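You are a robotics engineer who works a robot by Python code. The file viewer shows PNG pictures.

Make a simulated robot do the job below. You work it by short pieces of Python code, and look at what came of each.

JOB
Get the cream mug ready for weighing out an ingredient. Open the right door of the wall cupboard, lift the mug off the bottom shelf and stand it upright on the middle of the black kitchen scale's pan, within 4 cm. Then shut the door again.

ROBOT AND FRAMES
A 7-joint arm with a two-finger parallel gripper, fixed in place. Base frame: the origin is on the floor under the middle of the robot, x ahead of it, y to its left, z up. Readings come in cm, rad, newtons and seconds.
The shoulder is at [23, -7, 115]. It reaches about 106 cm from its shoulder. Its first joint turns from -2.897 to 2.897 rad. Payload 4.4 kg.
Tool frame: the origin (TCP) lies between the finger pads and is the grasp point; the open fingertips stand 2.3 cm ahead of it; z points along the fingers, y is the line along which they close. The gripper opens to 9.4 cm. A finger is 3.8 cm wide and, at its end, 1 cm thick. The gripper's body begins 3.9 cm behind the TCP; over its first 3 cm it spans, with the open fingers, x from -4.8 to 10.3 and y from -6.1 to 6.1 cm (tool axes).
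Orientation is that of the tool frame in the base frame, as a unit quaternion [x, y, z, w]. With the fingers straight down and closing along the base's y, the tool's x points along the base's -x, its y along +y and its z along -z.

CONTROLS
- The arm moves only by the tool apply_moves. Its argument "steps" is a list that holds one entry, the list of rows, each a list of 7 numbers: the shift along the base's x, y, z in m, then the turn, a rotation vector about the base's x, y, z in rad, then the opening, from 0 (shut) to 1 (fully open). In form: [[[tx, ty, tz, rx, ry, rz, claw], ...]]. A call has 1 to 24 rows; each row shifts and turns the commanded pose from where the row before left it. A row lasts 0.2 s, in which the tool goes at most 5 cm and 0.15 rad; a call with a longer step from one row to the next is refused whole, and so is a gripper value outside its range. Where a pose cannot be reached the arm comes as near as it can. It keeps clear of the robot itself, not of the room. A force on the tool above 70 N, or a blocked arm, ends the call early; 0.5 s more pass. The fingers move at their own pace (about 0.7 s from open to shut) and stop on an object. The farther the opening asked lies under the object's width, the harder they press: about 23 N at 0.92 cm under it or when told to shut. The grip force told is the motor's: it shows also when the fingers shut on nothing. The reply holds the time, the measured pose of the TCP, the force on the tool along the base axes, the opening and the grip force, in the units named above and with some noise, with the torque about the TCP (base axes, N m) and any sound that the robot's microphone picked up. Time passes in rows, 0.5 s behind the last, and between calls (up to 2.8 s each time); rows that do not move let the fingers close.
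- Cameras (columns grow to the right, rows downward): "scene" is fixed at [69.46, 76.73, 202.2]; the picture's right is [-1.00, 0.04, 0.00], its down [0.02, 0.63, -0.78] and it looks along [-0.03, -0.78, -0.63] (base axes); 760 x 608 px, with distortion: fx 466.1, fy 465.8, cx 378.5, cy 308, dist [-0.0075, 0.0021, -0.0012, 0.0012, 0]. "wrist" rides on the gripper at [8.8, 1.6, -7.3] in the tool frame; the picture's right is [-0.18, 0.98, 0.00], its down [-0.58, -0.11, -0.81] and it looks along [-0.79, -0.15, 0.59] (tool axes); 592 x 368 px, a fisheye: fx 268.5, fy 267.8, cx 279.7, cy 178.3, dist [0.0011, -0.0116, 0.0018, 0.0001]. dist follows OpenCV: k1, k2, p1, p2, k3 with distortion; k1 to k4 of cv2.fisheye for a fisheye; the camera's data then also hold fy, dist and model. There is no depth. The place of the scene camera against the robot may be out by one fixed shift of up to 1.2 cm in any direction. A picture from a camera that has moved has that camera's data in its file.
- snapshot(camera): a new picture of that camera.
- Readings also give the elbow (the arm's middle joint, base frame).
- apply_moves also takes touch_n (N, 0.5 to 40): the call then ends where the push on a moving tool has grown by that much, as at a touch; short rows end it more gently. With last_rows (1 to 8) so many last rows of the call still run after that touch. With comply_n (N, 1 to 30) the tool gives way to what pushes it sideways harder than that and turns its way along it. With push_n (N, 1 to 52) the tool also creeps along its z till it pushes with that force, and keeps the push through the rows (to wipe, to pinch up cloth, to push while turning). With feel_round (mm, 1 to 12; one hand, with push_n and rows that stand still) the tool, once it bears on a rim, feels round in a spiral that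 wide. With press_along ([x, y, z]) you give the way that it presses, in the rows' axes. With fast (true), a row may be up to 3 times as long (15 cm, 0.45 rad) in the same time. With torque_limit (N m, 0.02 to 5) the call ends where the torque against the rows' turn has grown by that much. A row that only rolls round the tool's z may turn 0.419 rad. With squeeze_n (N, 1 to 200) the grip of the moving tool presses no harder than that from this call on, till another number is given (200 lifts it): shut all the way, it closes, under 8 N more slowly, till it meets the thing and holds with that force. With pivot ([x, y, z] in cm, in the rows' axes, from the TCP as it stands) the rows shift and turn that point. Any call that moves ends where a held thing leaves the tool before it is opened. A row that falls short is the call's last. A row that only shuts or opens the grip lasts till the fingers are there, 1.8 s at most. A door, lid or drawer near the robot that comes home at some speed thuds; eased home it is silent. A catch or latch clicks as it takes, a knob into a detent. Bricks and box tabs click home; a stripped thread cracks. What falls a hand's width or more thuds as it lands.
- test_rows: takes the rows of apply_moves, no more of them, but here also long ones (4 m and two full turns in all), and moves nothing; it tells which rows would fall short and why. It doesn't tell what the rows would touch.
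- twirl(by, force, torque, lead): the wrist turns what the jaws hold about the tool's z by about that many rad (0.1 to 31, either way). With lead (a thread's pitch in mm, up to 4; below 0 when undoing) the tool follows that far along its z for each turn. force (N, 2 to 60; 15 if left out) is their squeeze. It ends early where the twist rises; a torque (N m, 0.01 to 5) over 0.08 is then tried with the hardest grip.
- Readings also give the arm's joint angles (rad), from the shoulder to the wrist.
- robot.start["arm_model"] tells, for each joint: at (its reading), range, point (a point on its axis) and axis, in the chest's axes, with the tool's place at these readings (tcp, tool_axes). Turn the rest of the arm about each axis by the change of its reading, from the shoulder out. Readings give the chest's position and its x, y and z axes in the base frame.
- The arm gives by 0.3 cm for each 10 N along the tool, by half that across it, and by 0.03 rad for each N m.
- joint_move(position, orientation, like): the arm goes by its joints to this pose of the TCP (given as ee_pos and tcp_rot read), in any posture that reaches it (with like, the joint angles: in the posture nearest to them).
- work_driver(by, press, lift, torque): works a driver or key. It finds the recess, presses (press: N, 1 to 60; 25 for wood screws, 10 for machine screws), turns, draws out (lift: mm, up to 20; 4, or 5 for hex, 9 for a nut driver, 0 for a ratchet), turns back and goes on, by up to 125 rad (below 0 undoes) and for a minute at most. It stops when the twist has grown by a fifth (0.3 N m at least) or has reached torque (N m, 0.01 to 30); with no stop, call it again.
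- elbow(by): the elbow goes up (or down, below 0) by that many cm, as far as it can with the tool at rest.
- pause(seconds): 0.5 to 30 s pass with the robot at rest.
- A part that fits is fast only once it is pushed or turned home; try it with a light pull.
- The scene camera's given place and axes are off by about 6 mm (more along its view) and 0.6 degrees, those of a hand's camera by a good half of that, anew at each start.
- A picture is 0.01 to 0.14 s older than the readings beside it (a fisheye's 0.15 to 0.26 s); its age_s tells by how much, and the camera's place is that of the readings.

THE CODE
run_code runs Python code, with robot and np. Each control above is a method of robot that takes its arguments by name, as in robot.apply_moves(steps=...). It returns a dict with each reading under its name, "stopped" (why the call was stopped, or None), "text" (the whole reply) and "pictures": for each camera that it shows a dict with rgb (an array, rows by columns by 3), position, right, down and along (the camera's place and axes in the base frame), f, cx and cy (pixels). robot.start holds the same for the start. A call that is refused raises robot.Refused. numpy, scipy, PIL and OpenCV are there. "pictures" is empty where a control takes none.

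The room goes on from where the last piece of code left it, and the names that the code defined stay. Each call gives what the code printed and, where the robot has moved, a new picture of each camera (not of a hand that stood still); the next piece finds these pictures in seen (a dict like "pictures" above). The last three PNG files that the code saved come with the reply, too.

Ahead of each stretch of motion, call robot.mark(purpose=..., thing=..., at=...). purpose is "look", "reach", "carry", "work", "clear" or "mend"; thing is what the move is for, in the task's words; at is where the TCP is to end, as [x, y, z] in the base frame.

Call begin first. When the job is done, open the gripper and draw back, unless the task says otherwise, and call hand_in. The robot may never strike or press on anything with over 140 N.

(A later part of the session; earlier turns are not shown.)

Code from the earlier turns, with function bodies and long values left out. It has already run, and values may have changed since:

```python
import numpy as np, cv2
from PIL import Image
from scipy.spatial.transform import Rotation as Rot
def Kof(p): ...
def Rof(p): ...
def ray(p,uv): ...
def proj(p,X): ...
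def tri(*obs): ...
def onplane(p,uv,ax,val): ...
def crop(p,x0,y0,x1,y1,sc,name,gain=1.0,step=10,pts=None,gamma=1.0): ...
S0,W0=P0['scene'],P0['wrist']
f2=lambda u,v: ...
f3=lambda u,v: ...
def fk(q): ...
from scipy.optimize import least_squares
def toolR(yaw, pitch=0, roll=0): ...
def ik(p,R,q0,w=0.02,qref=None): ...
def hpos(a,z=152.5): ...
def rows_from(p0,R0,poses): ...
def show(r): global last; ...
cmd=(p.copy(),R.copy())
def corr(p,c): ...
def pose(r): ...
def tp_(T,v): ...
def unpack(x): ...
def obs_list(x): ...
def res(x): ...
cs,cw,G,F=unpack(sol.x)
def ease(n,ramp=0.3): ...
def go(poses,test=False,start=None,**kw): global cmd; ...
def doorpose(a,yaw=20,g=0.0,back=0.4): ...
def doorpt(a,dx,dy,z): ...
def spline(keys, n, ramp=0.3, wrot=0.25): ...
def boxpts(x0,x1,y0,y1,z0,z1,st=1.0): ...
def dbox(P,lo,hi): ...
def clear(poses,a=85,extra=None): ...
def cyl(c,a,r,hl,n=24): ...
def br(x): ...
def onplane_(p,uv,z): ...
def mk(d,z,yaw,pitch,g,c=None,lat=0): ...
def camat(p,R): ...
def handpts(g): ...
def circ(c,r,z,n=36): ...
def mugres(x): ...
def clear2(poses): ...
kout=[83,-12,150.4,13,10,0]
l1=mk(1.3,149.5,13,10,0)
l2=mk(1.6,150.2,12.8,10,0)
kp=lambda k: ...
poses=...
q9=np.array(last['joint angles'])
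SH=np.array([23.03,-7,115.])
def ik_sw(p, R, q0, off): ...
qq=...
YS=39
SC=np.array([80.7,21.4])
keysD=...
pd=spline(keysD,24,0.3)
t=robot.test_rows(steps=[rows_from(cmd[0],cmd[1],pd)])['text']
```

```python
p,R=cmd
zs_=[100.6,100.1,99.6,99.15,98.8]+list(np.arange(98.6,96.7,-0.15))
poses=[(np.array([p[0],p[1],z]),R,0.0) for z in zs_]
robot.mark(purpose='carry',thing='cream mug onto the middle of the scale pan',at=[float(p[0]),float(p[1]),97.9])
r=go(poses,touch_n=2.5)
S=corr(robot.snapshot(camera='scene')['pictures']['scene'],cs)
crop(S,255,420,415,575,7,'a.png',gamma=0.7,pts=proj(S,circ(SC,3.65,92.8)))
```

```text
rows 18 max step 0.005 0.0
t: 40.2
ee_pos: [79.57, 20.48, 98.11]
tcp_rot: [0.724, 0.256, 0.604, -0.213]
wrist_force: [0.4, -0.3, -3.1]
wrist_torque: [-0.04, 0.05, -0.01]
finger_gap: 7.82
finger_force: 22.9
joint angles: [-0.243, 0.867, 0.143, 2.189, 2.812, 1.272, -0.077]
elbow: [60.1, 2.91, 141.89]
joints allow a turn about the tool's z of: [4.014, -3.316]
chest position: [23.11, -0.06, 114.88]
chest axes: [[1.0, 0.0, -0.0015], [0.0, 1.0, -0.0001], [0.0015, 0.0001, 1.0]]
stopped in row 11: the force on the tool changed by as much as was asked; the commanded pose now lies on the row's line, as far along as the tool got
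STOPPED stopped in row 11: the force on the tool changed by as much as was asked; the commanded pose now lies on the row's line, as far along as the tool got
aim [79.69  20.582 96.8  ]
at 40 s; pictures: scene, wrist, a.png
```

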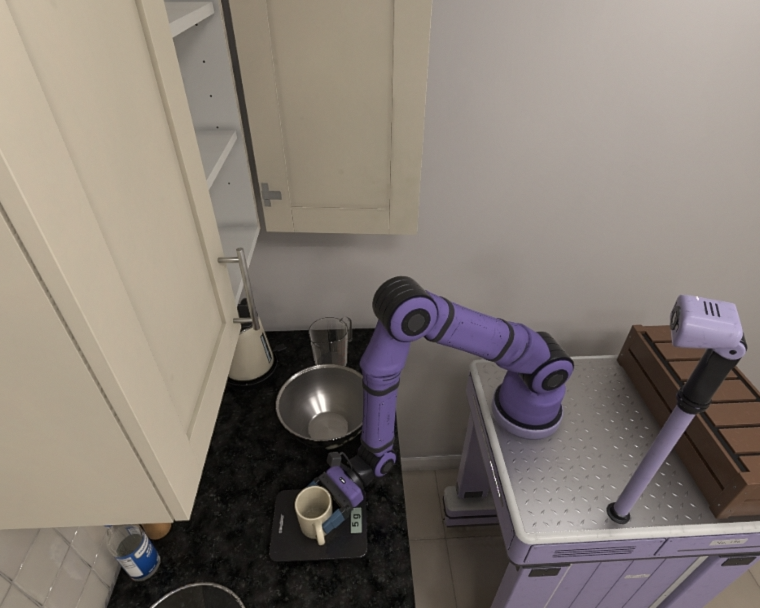

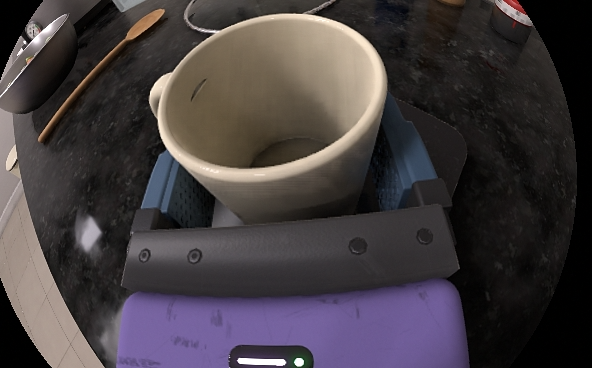

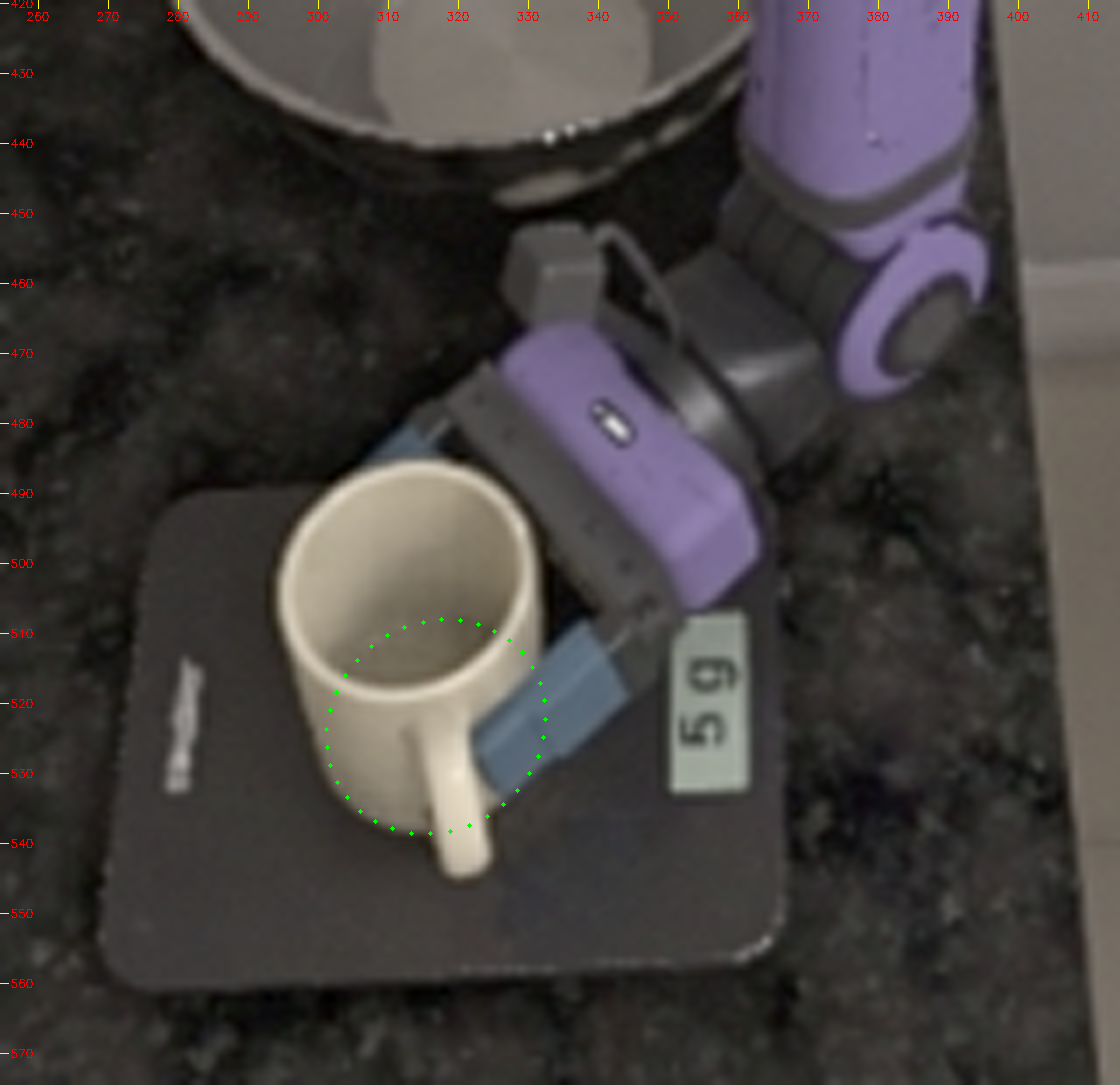

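```python
p=np.array([79.66,20.55,98.15]); R=toolR(YS,10); cmd=(p.copy(),R)
p1=p-[0,0,0.15]
kb=[74.3,15.6,104,38,10,1]
poses=[(p1,R,0.0),(p1,R,1.0),(p1,R,1.0)]+spline([[*p1,YS,10,1],mk(4.5,98.6,YS,10,1,SC),mk(7.3,100.5,YS,10,1,SC),kb],8,0.4)
print(clear2(poses))
robot.mark(purpose='clear',thing='cream mug on the scale',at=kb[:3])
r=go(poses)
S=corr(robot.snapshot(camera='scene')['pictures']['scene'],cs)
crop(S,255,420,415,575,7,'a.png',gamma=0.7,pts=proj(S,circ(SC,3.65,92.9)+circ(SC,3.9,102.2)))
```

```text
{'door': (42.2, 10), 'left': (32.0, 10), 'lh': (31.7, 10), 'bot': (33.0, 10), 'sh2': (53.8, 10), 'side': (50.6, 10), 'wall': (49.5, 10), 'counter': (1.7, 0), 'scale': (0.0, 0), 'salt': np.float64(42.9), 'bowl': np.float64(1.6)}
rows 11 max step 0.0223 0.008
t: 42.9
ee_pos: [74.33, 15.55, 103.91]
tcp_rot: [0.724, 0.249, 0.608, -0.211]
wrist_force: [0.1, -0.2, -0.6]
wrist_torque: [-0.01, -0.01, 0.0]
finger_gap: 9.42
finger_force: 0.1
joint angles: [-0.185, 0.7, 0.133, 2.398, 2.777, 1.323, -0.061]
elbow: [55.78, -0.11, 147.98]
joints allow a turn about the tool's z of: [3.84, -3.491]
chest position: [23.09, -0.07, 114.89]
chest axes: [[1.0, 0.0, -0.0014], [0.0, 1.0, 0.0], [0.0014, 0.0, 1.0]]
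aim [ 74.3  15.6 104. ]
at 43 s; pictures: scene, wrist, a.png
```

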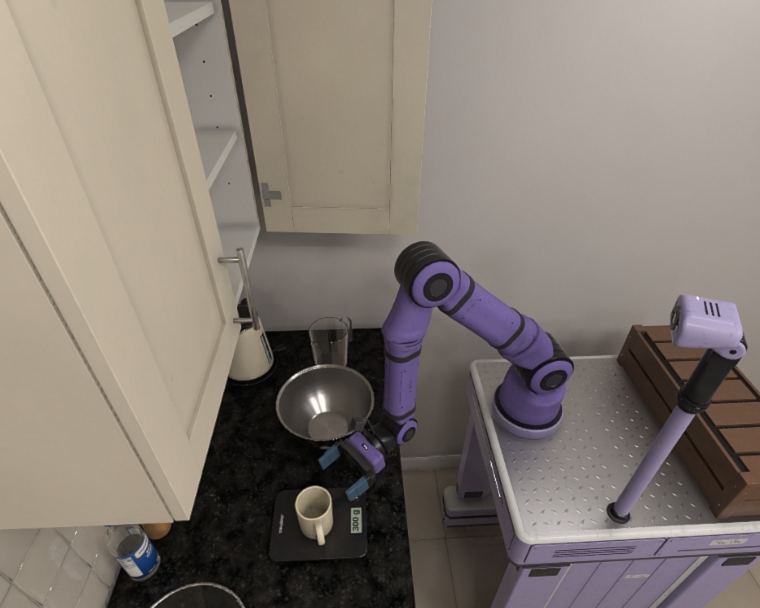

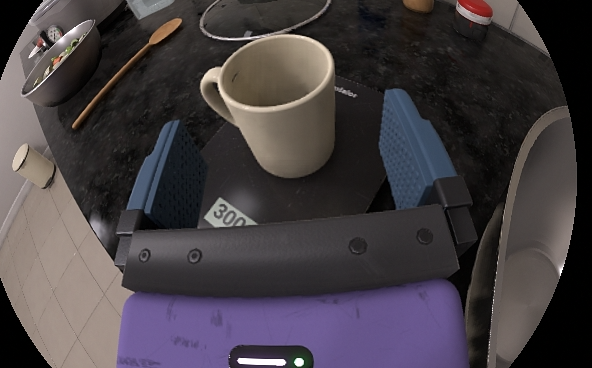

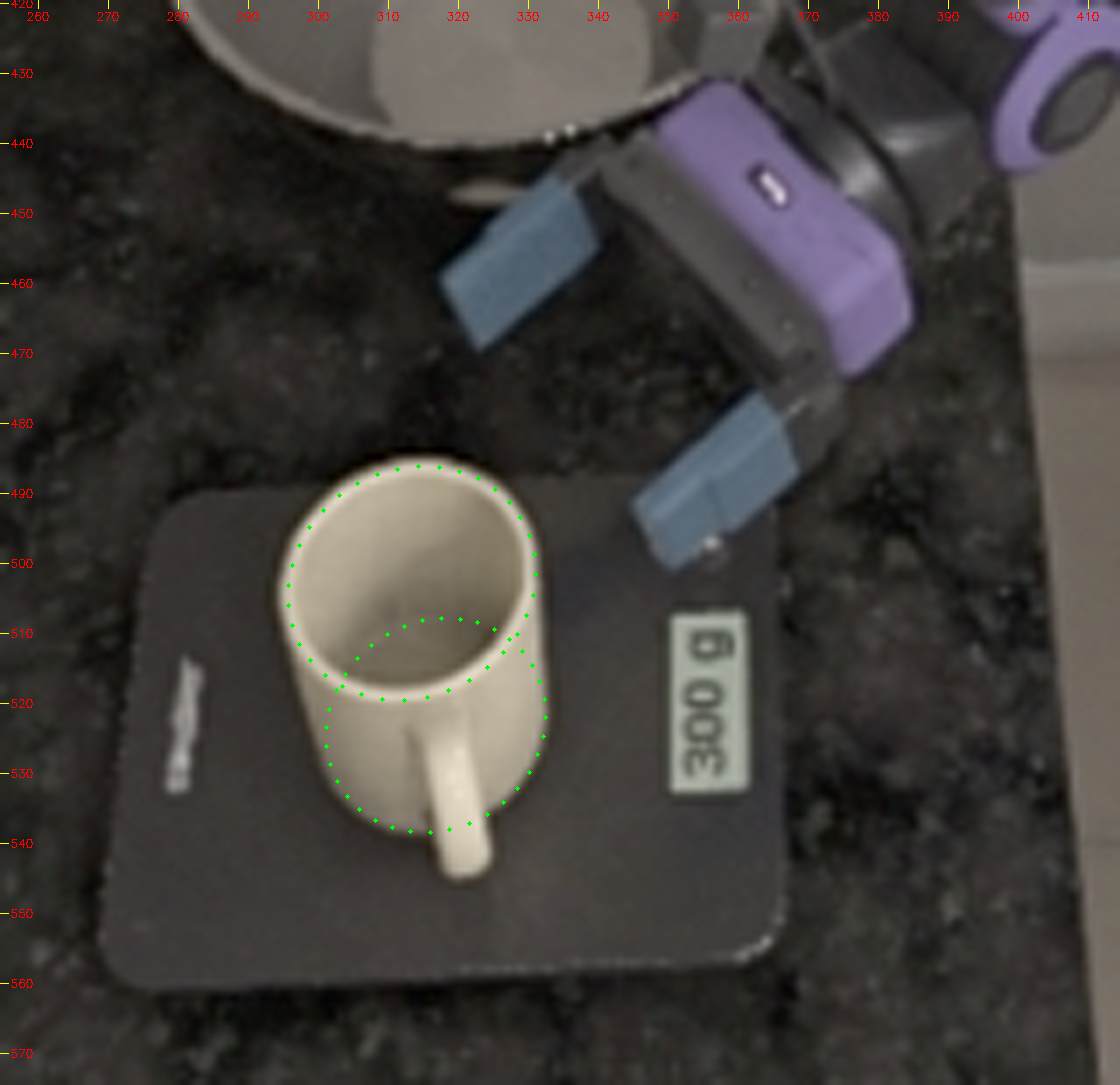

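```python
kpre=[49.3,-33.4,153.4,14,10,.33]
keysE=[kb,[74,14,113,37,10,.9],[73,10.5,124,33,10,.7],[67.5,1.5,139,26,10,.45],[57,-11,149.5,18,10,.33],[49,-21,152.7,15,10,.33],[48.5,-28,153.3,14,10,.33],kpre]
pe_=spline(keysE,24,0.25)
print(clear(spline(keysE,60,0.05)), min(np.linalg.norm(p-17.7*R[:,2]-SH) for p,R,g in pe_))
rows=rows_from(cmd[0],cmd[1],pe_); mx=np.linalg.norm(np.array(rows)[:,:3],axis=1).max()
t=robot.test_rows(steps=[rows])['text']; print(t,mx)
if t.startswith('every row') and mx<0.05 and clear(spline(keysE,60,0.05))['door'][0]>2:
    robot.mark(purpose='reach',thing='handle of the right cupboard door',at=[57.0,-31.75,153.05])
    r=go(pe_)
    W=corr(robot.snapshot(camera='wrist')['pictures']['wrist'],cw)
    crop(W,200,0,380,170,6,'a.png',pts=proj(W,[hpos(85,z) for z in np.arange(144.6,160,1.5)]))
```

```text
{'door': (2.5, 51), 'left': (19.1, 21), 'lh': (17.4, 22), 'bot': (20.6, 21), 'sh2': (32.6, 26), 'side': (35.4, 28), 'wall': (6.7, 59), 'counter': (9.3, 0), 'scale': (7.6, 0)} 38.13398572279599
every row is in reach 0.05061620151741989
at 43 s; pictures: scene, wrist
```

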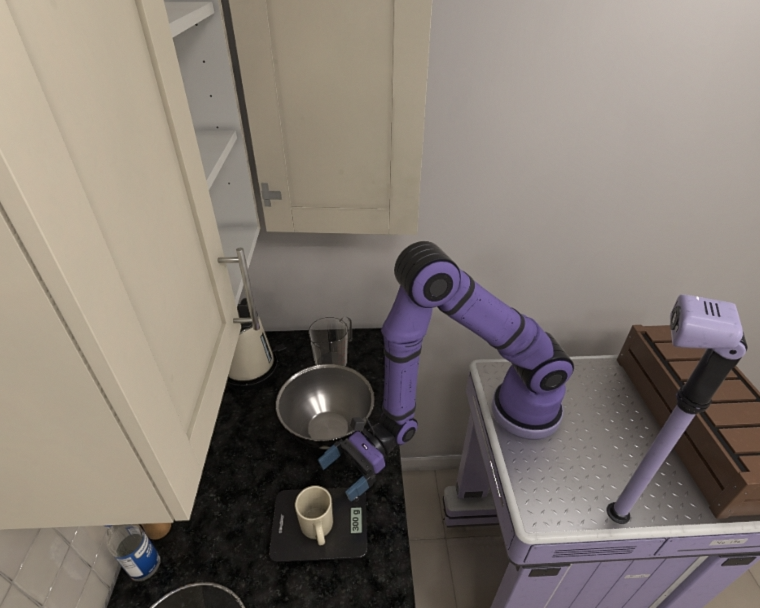

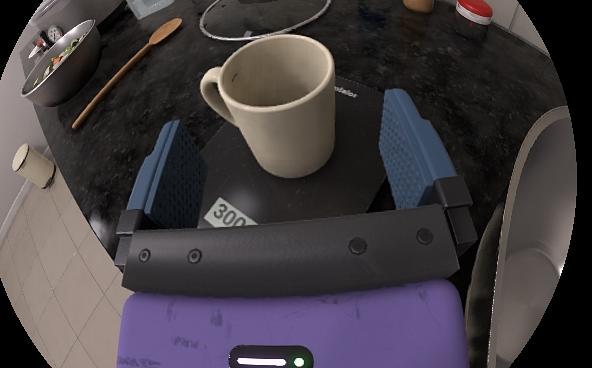

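```python
def ease(n,ramp=0.3):
    a,b=(ramp,ramp) if np.isscalar(ramp) else ramp
    t=(np.arange(n)+.5)/n; v=np.minimum(1,np.minimum(t/a,(1-t)/b)); return np.cumsum(v)/v.sum()
pe_=spline(keysE,24,(0.15,0.28))
robot.mark(purpose='reach',thing='handle of the right cupboard door',at=[57.0,-31.75,153.05])
r=go(pe_)
W=corr(robot.snapshot(camera='wrist')['pictures']['wrist'],cw)
crop(W,200,0,380,170,6,'a.png',pts=proj(W,[hpos(85,z) for z in np.arange(144.6,160,1.5)]))
```

```text
rows 24 max step 0.0472 0.035
t: 48.6
ee_pos: [49.37, -33.36, 153.43]
tcp_rot: [0.761, 0.093, 0.638, -0.079]
wrist_force: [0.5, -0.2, 0.6]
wrist_torque: [0.02, 0.01, 0.02]
finger_gap: 3.11
finger_force: 0.1
joint angles: [-0.019, -0.56, -0.805, 2.068, 1.018, 0.909, 1.606]
elbow: [0.78, -10.49, 155.99]
joints allow a turn about the tool's z of: [1.571, -6.283]
chest position: [23.09, -0.09, 114.95]
chest axes: [[1.0, 0.0, -0.0007], [0.0, 1.0, 0.0006], [0.0007, -0.0006, 1.0]]
aim [ 49.3 -33.4 153.4]
at 49 s; pictures: scene, wrist, a.png
```

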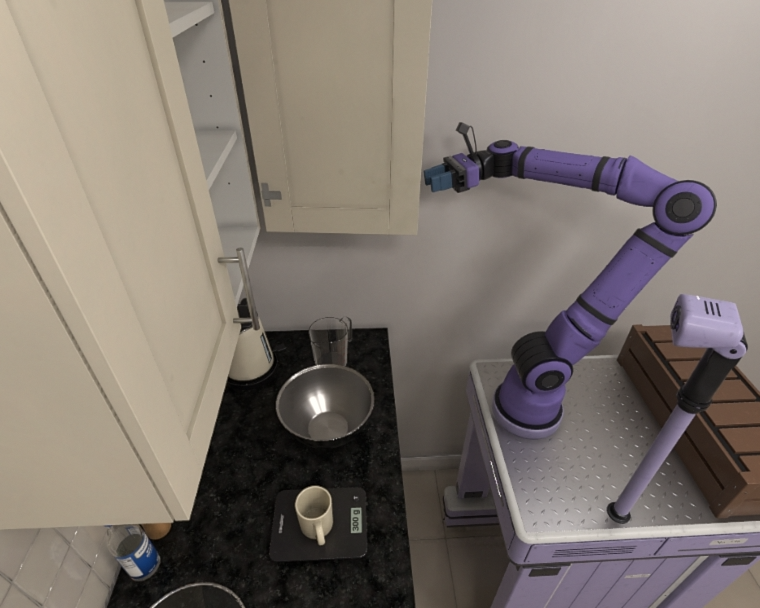

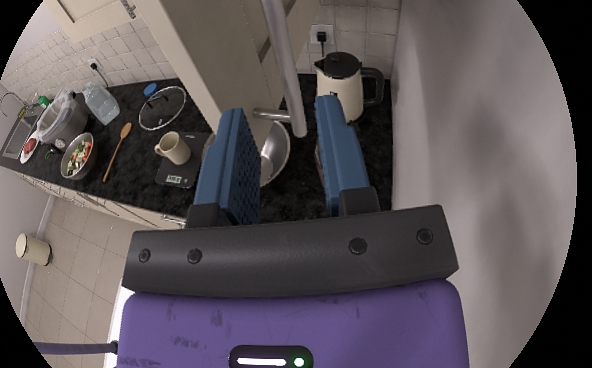

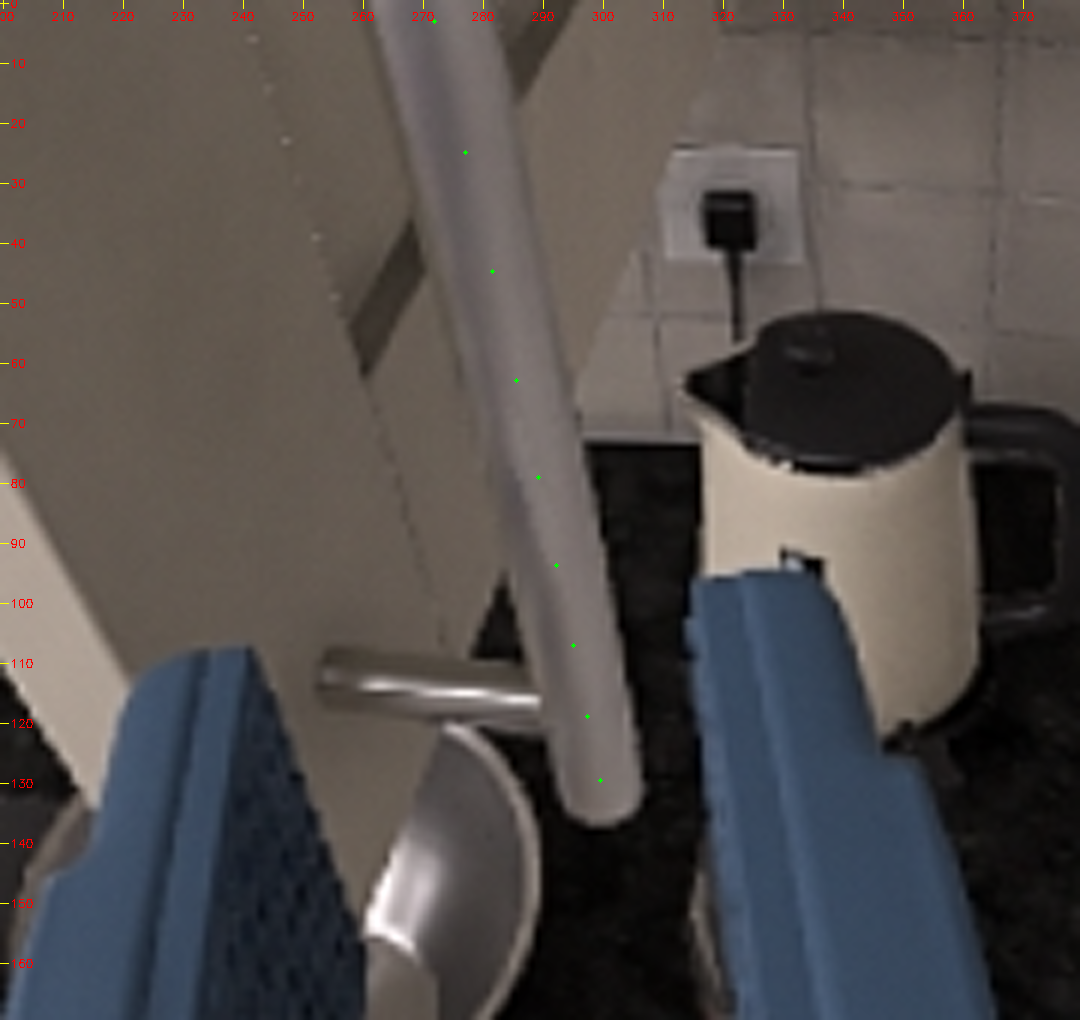

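```python
pg,R,_=doorpose(85,14,back=0.6); ps=cmd[0].copy()
poses=[(ps+(pg-ps)*s_,R,0.33) for s_ in ease(7,0.4)]+[(pg,R,0.33),(pg,R,0.0)]
print(clear(poses)['door'])
robot.mark(purpose='reach',thing='handle of the right cupboard door',at=[float(x) for x in pg])
r=go(poses)
if not r['stopped'] and 0.9<r['finger_gap']<1.5 and np.linalg.norm(r['wrist_force'])<12:
    poses=[doorpose(85+(2.0-85)*s_,14+4*s_,back=0.6) for s_ in ease(24,(0.2,0.4))]
    robot.mark(purpose='work',thing='right cupboard door (push shut)',at=[float(x) for x in doorpose(0,18,back=0.6)[0]])
    r=go(poses)
```

```text
(0.8, 7)
rows 9 max step 0.0188 0.0
t: 50.8
ee_pos: [57.1, -31.75, 153.23]
tcp_rot: [0.76, 0.093, 0.638, -0.079]
wrist_force: [-0.3, 0.4, 0.0]
mean force: [0.41, -0.43, -0.14]
wrist_torque: [-0.06, 0.02, -0.04]
finger_gap: 1.19
finger_force: 23.0
joint angles: [-0.12, -0.445, -0.798, 2.046, 1.148, 0.812, 1.538]
elbow: [5.96, -12.18, 158.2]
joints allow a turn about the tool's z of: [1.571, -6.283]
chest position: [23.1, -0.1, 114.94]
chest axes: [[1.0, 0.0, -0.0008], [0.0, 1.0, 0.0006], [0.0008, -0.0006, 1.0]]
aim [ 57.023 -31.685 153.104]
rows 24 max step 0.0295 0.004
t: 55.9
ee_pos: [86.39, 3.04, 153.06]
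tcp_rot: [0.757, 0.119, 0.635, -0.1]
wrist_force: [5.7, -0.1, 1.7]
wrist_torque: [-0.07, -0.24, -0.07]
finger_gap: 1.19
finger_force: 22.4
joint angles: [-0.264, 0.031, -0.168, 1.766, 1.803, 0.218, 1.3]
elbow: [28.54, -6.28, 161.62]
joints allow a turn about the tool's z of: [1.745, -4.189]
chest position: [23.21, -0.02, 114.95]
chest axes: [[1.0, 0.0, -0.0015], [0.0, 1.0, 0.0001], [0.0015, -0.0001, 1.0]]
aim [ 86.234   2.963 153.104]
at 56 s; pictures: scene, wrist
```

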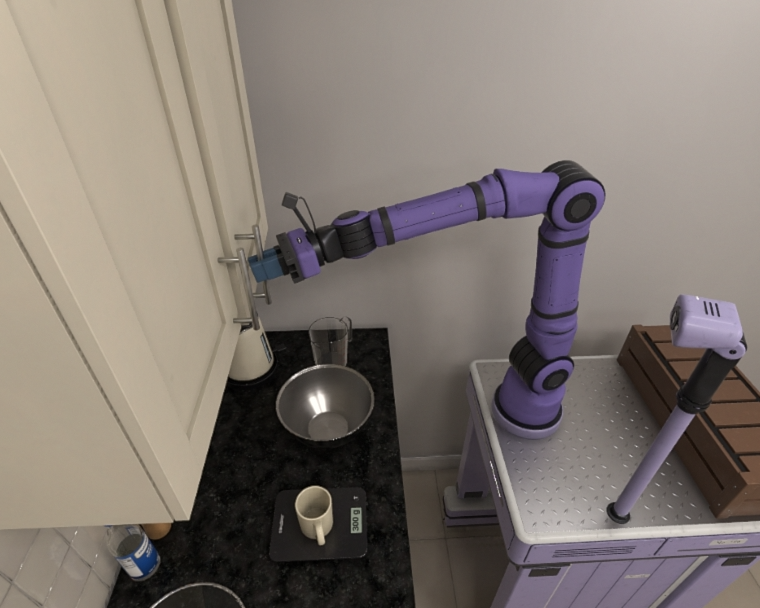

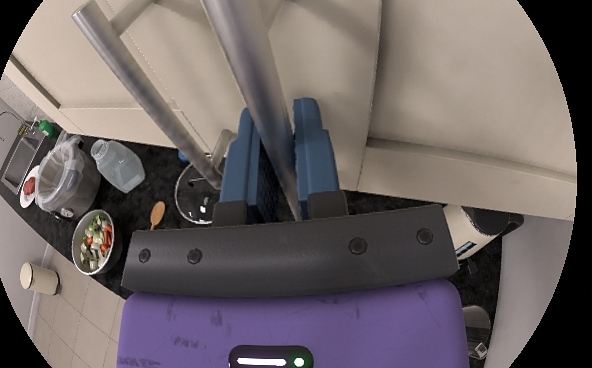

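```python
poses=[doorpose(2.0-2.2*s_,18,back=0.6) for s_ in ease(6,0.3)]
robot.mark(purpose='work',thing='right cupboard door (ease home)',at=[float(x) for x in poses[-1][0]])
r=go(poses)
```

```text
rows 6 max step 0.0031 0.0
t: 57.7
ee_pos: [87.54, 3.18, 152.94]
tcp_rot: [0.757, 0.12, 0.634, -0.1]
wrist_force: [1.4, 2.3, 1.3]
wrist_torque: [0.05, -0.05, 0.03]
finger_gap: 1.19
finger_force: 22.9
joint angles: [-0.26, 0.058, -0.168, 1.738, 1.778, 0.227, 1.328]
elbow: [29.87, -5.66, 161.23]
joints allow a turn about the tool's z of: [1.571, -4.363]
chest position: [23.18, -0.02, 114.95]
chest axes: [[1.0, 0.0, -0.0012], [0.0, 1.0, 0.0001], [0.0012, -0.0001, 1.0]]
heard: click
aim [ 87.537   3.131 153.104]
at 58 s; pictures: scene, wrist
```

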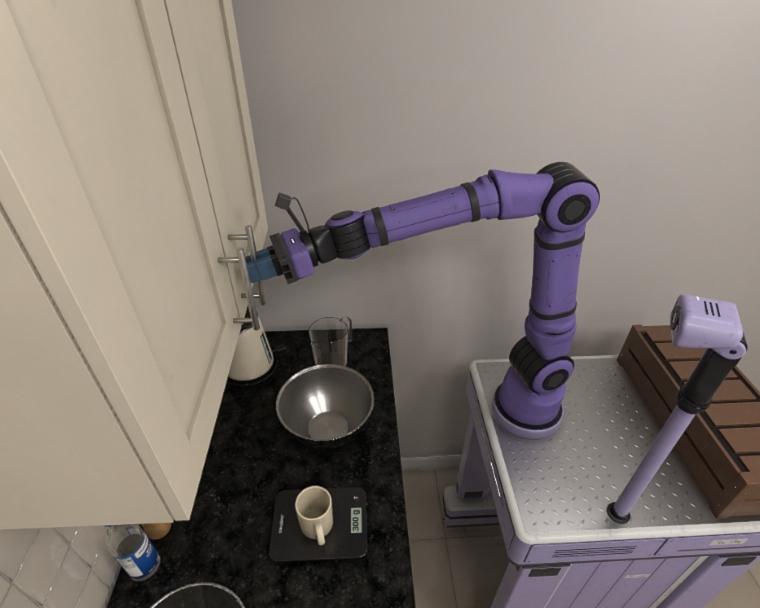

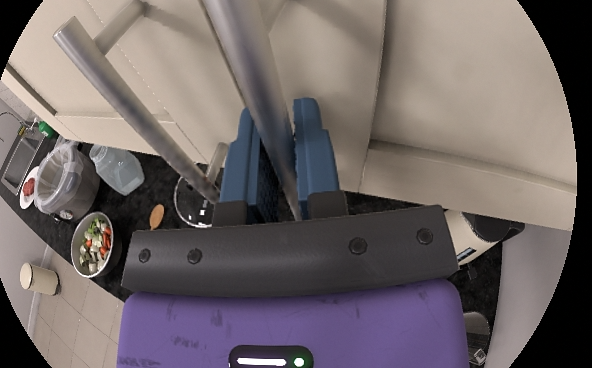

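```python
p,R=cmd; pe=p-16*R[:,2]
gs=[.4,.4,.4,.55,.8,1,1,1,1]
poses=[(p,R,.4),(p,R,.4)]+[(p+(pe-p)*s_,R,g) for s_,g in zip(ease(9,0.4),gs)]
robot.mark(purpose='clear',thing='handle of the right cupboard door',at=[float(x) for x in pe])
r=go(poses)
Sf=robot.snapshot(camera='scene')['pictures']['scene']
d=np.abs(cv2.GaussianBlur(Sf['rgb'],(3,3),0).astype(int)-cv2.GaussianBlur(S0['rgb'],(3,3),0).astype(int)).max(2)
Image.fromarray(np.clip(d*4,0,255).astype(np.uint8)).save('a.png')
both=np.hstack([S0['rgb'][200:345,200:285],Sf['rgb'][200:345,200:285]])
Image.fromarray(cv2.resize(both,None,fx=6,fy=6,interpolation=cv2.INTER_CUBIC)).save('b.png')
```

```text
rows 11 max step 0.0294 0.0
t: 61.2
ee_pos: [72.65, -1.76, 155.6]
tcp_rot: [0.756, 0.119, 0.635, -0.101]
wrist_force: [0.2, 0.3, 0.4]
wrist_torque: [0.01, -0.01, 0.01]
finger_gap: 9.41
finger_force: 0.0
joint angles: [-0.239, -0.281, -0.182, 1.998, 1.405, 0.241, 1.648]
elbow: [14.38, -9.92, 160.94]
joints allow a turn about the tool's z of: [1.396, -6.283]
chest position: [23.1, -0.02, 114.89]
chest axes: [[1.0, 0.0, -0.001], [0.0, 1.0, 0.0003], [0.001, -0.0003, 1.0]]
aim [ 72.551  -1.739 155.883]
at 61 s; pictures: scene, wrist, a.png, b.png
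```

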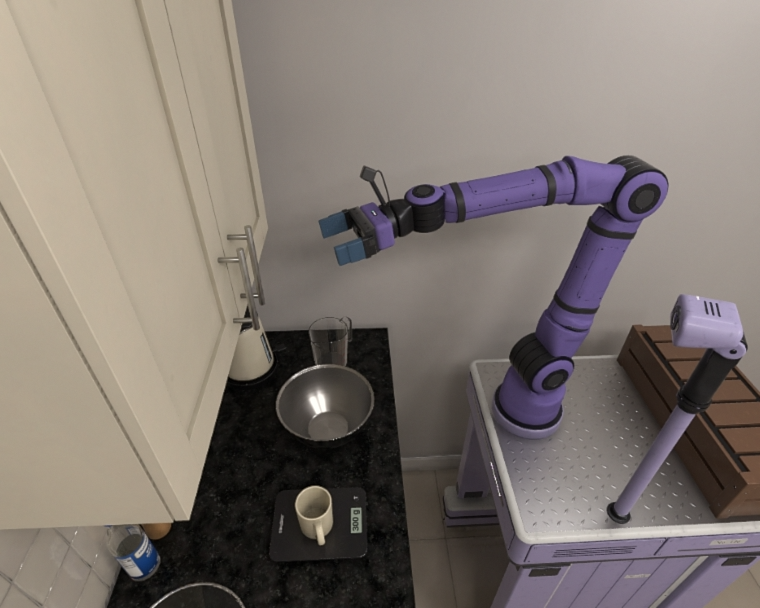

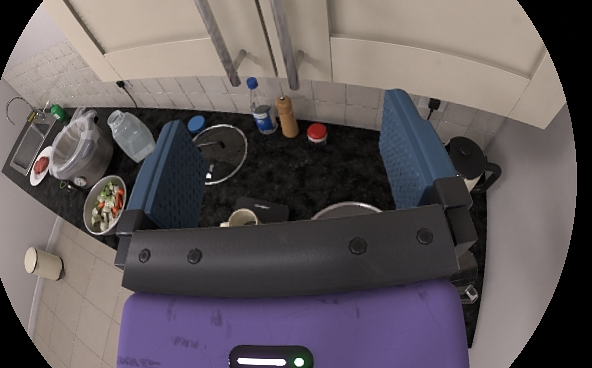

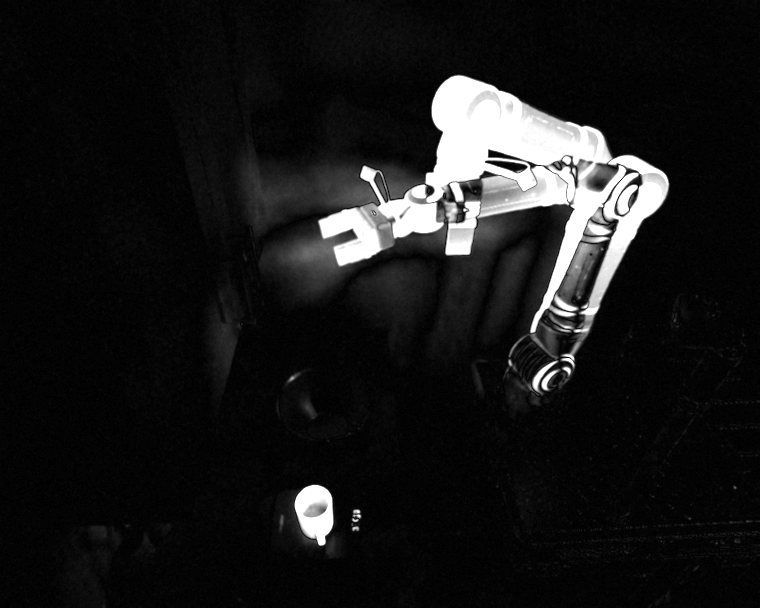

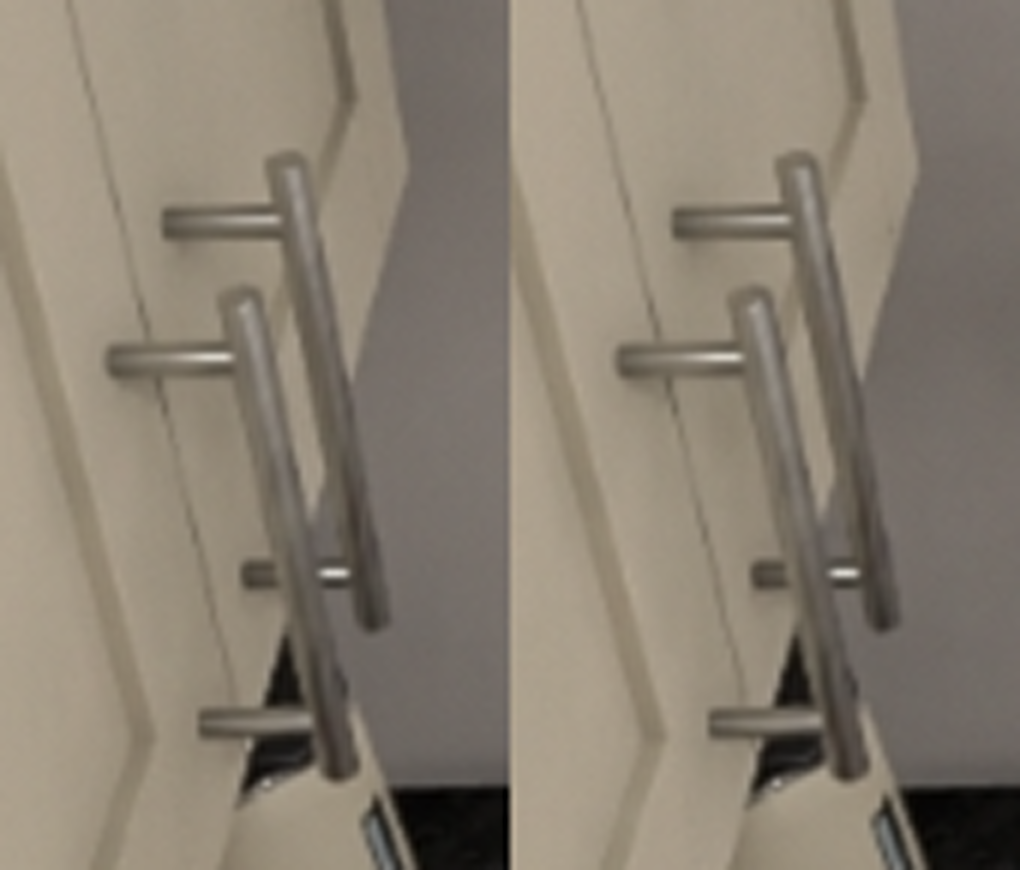

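Request:
hand_in()

```text
Handed in.
```

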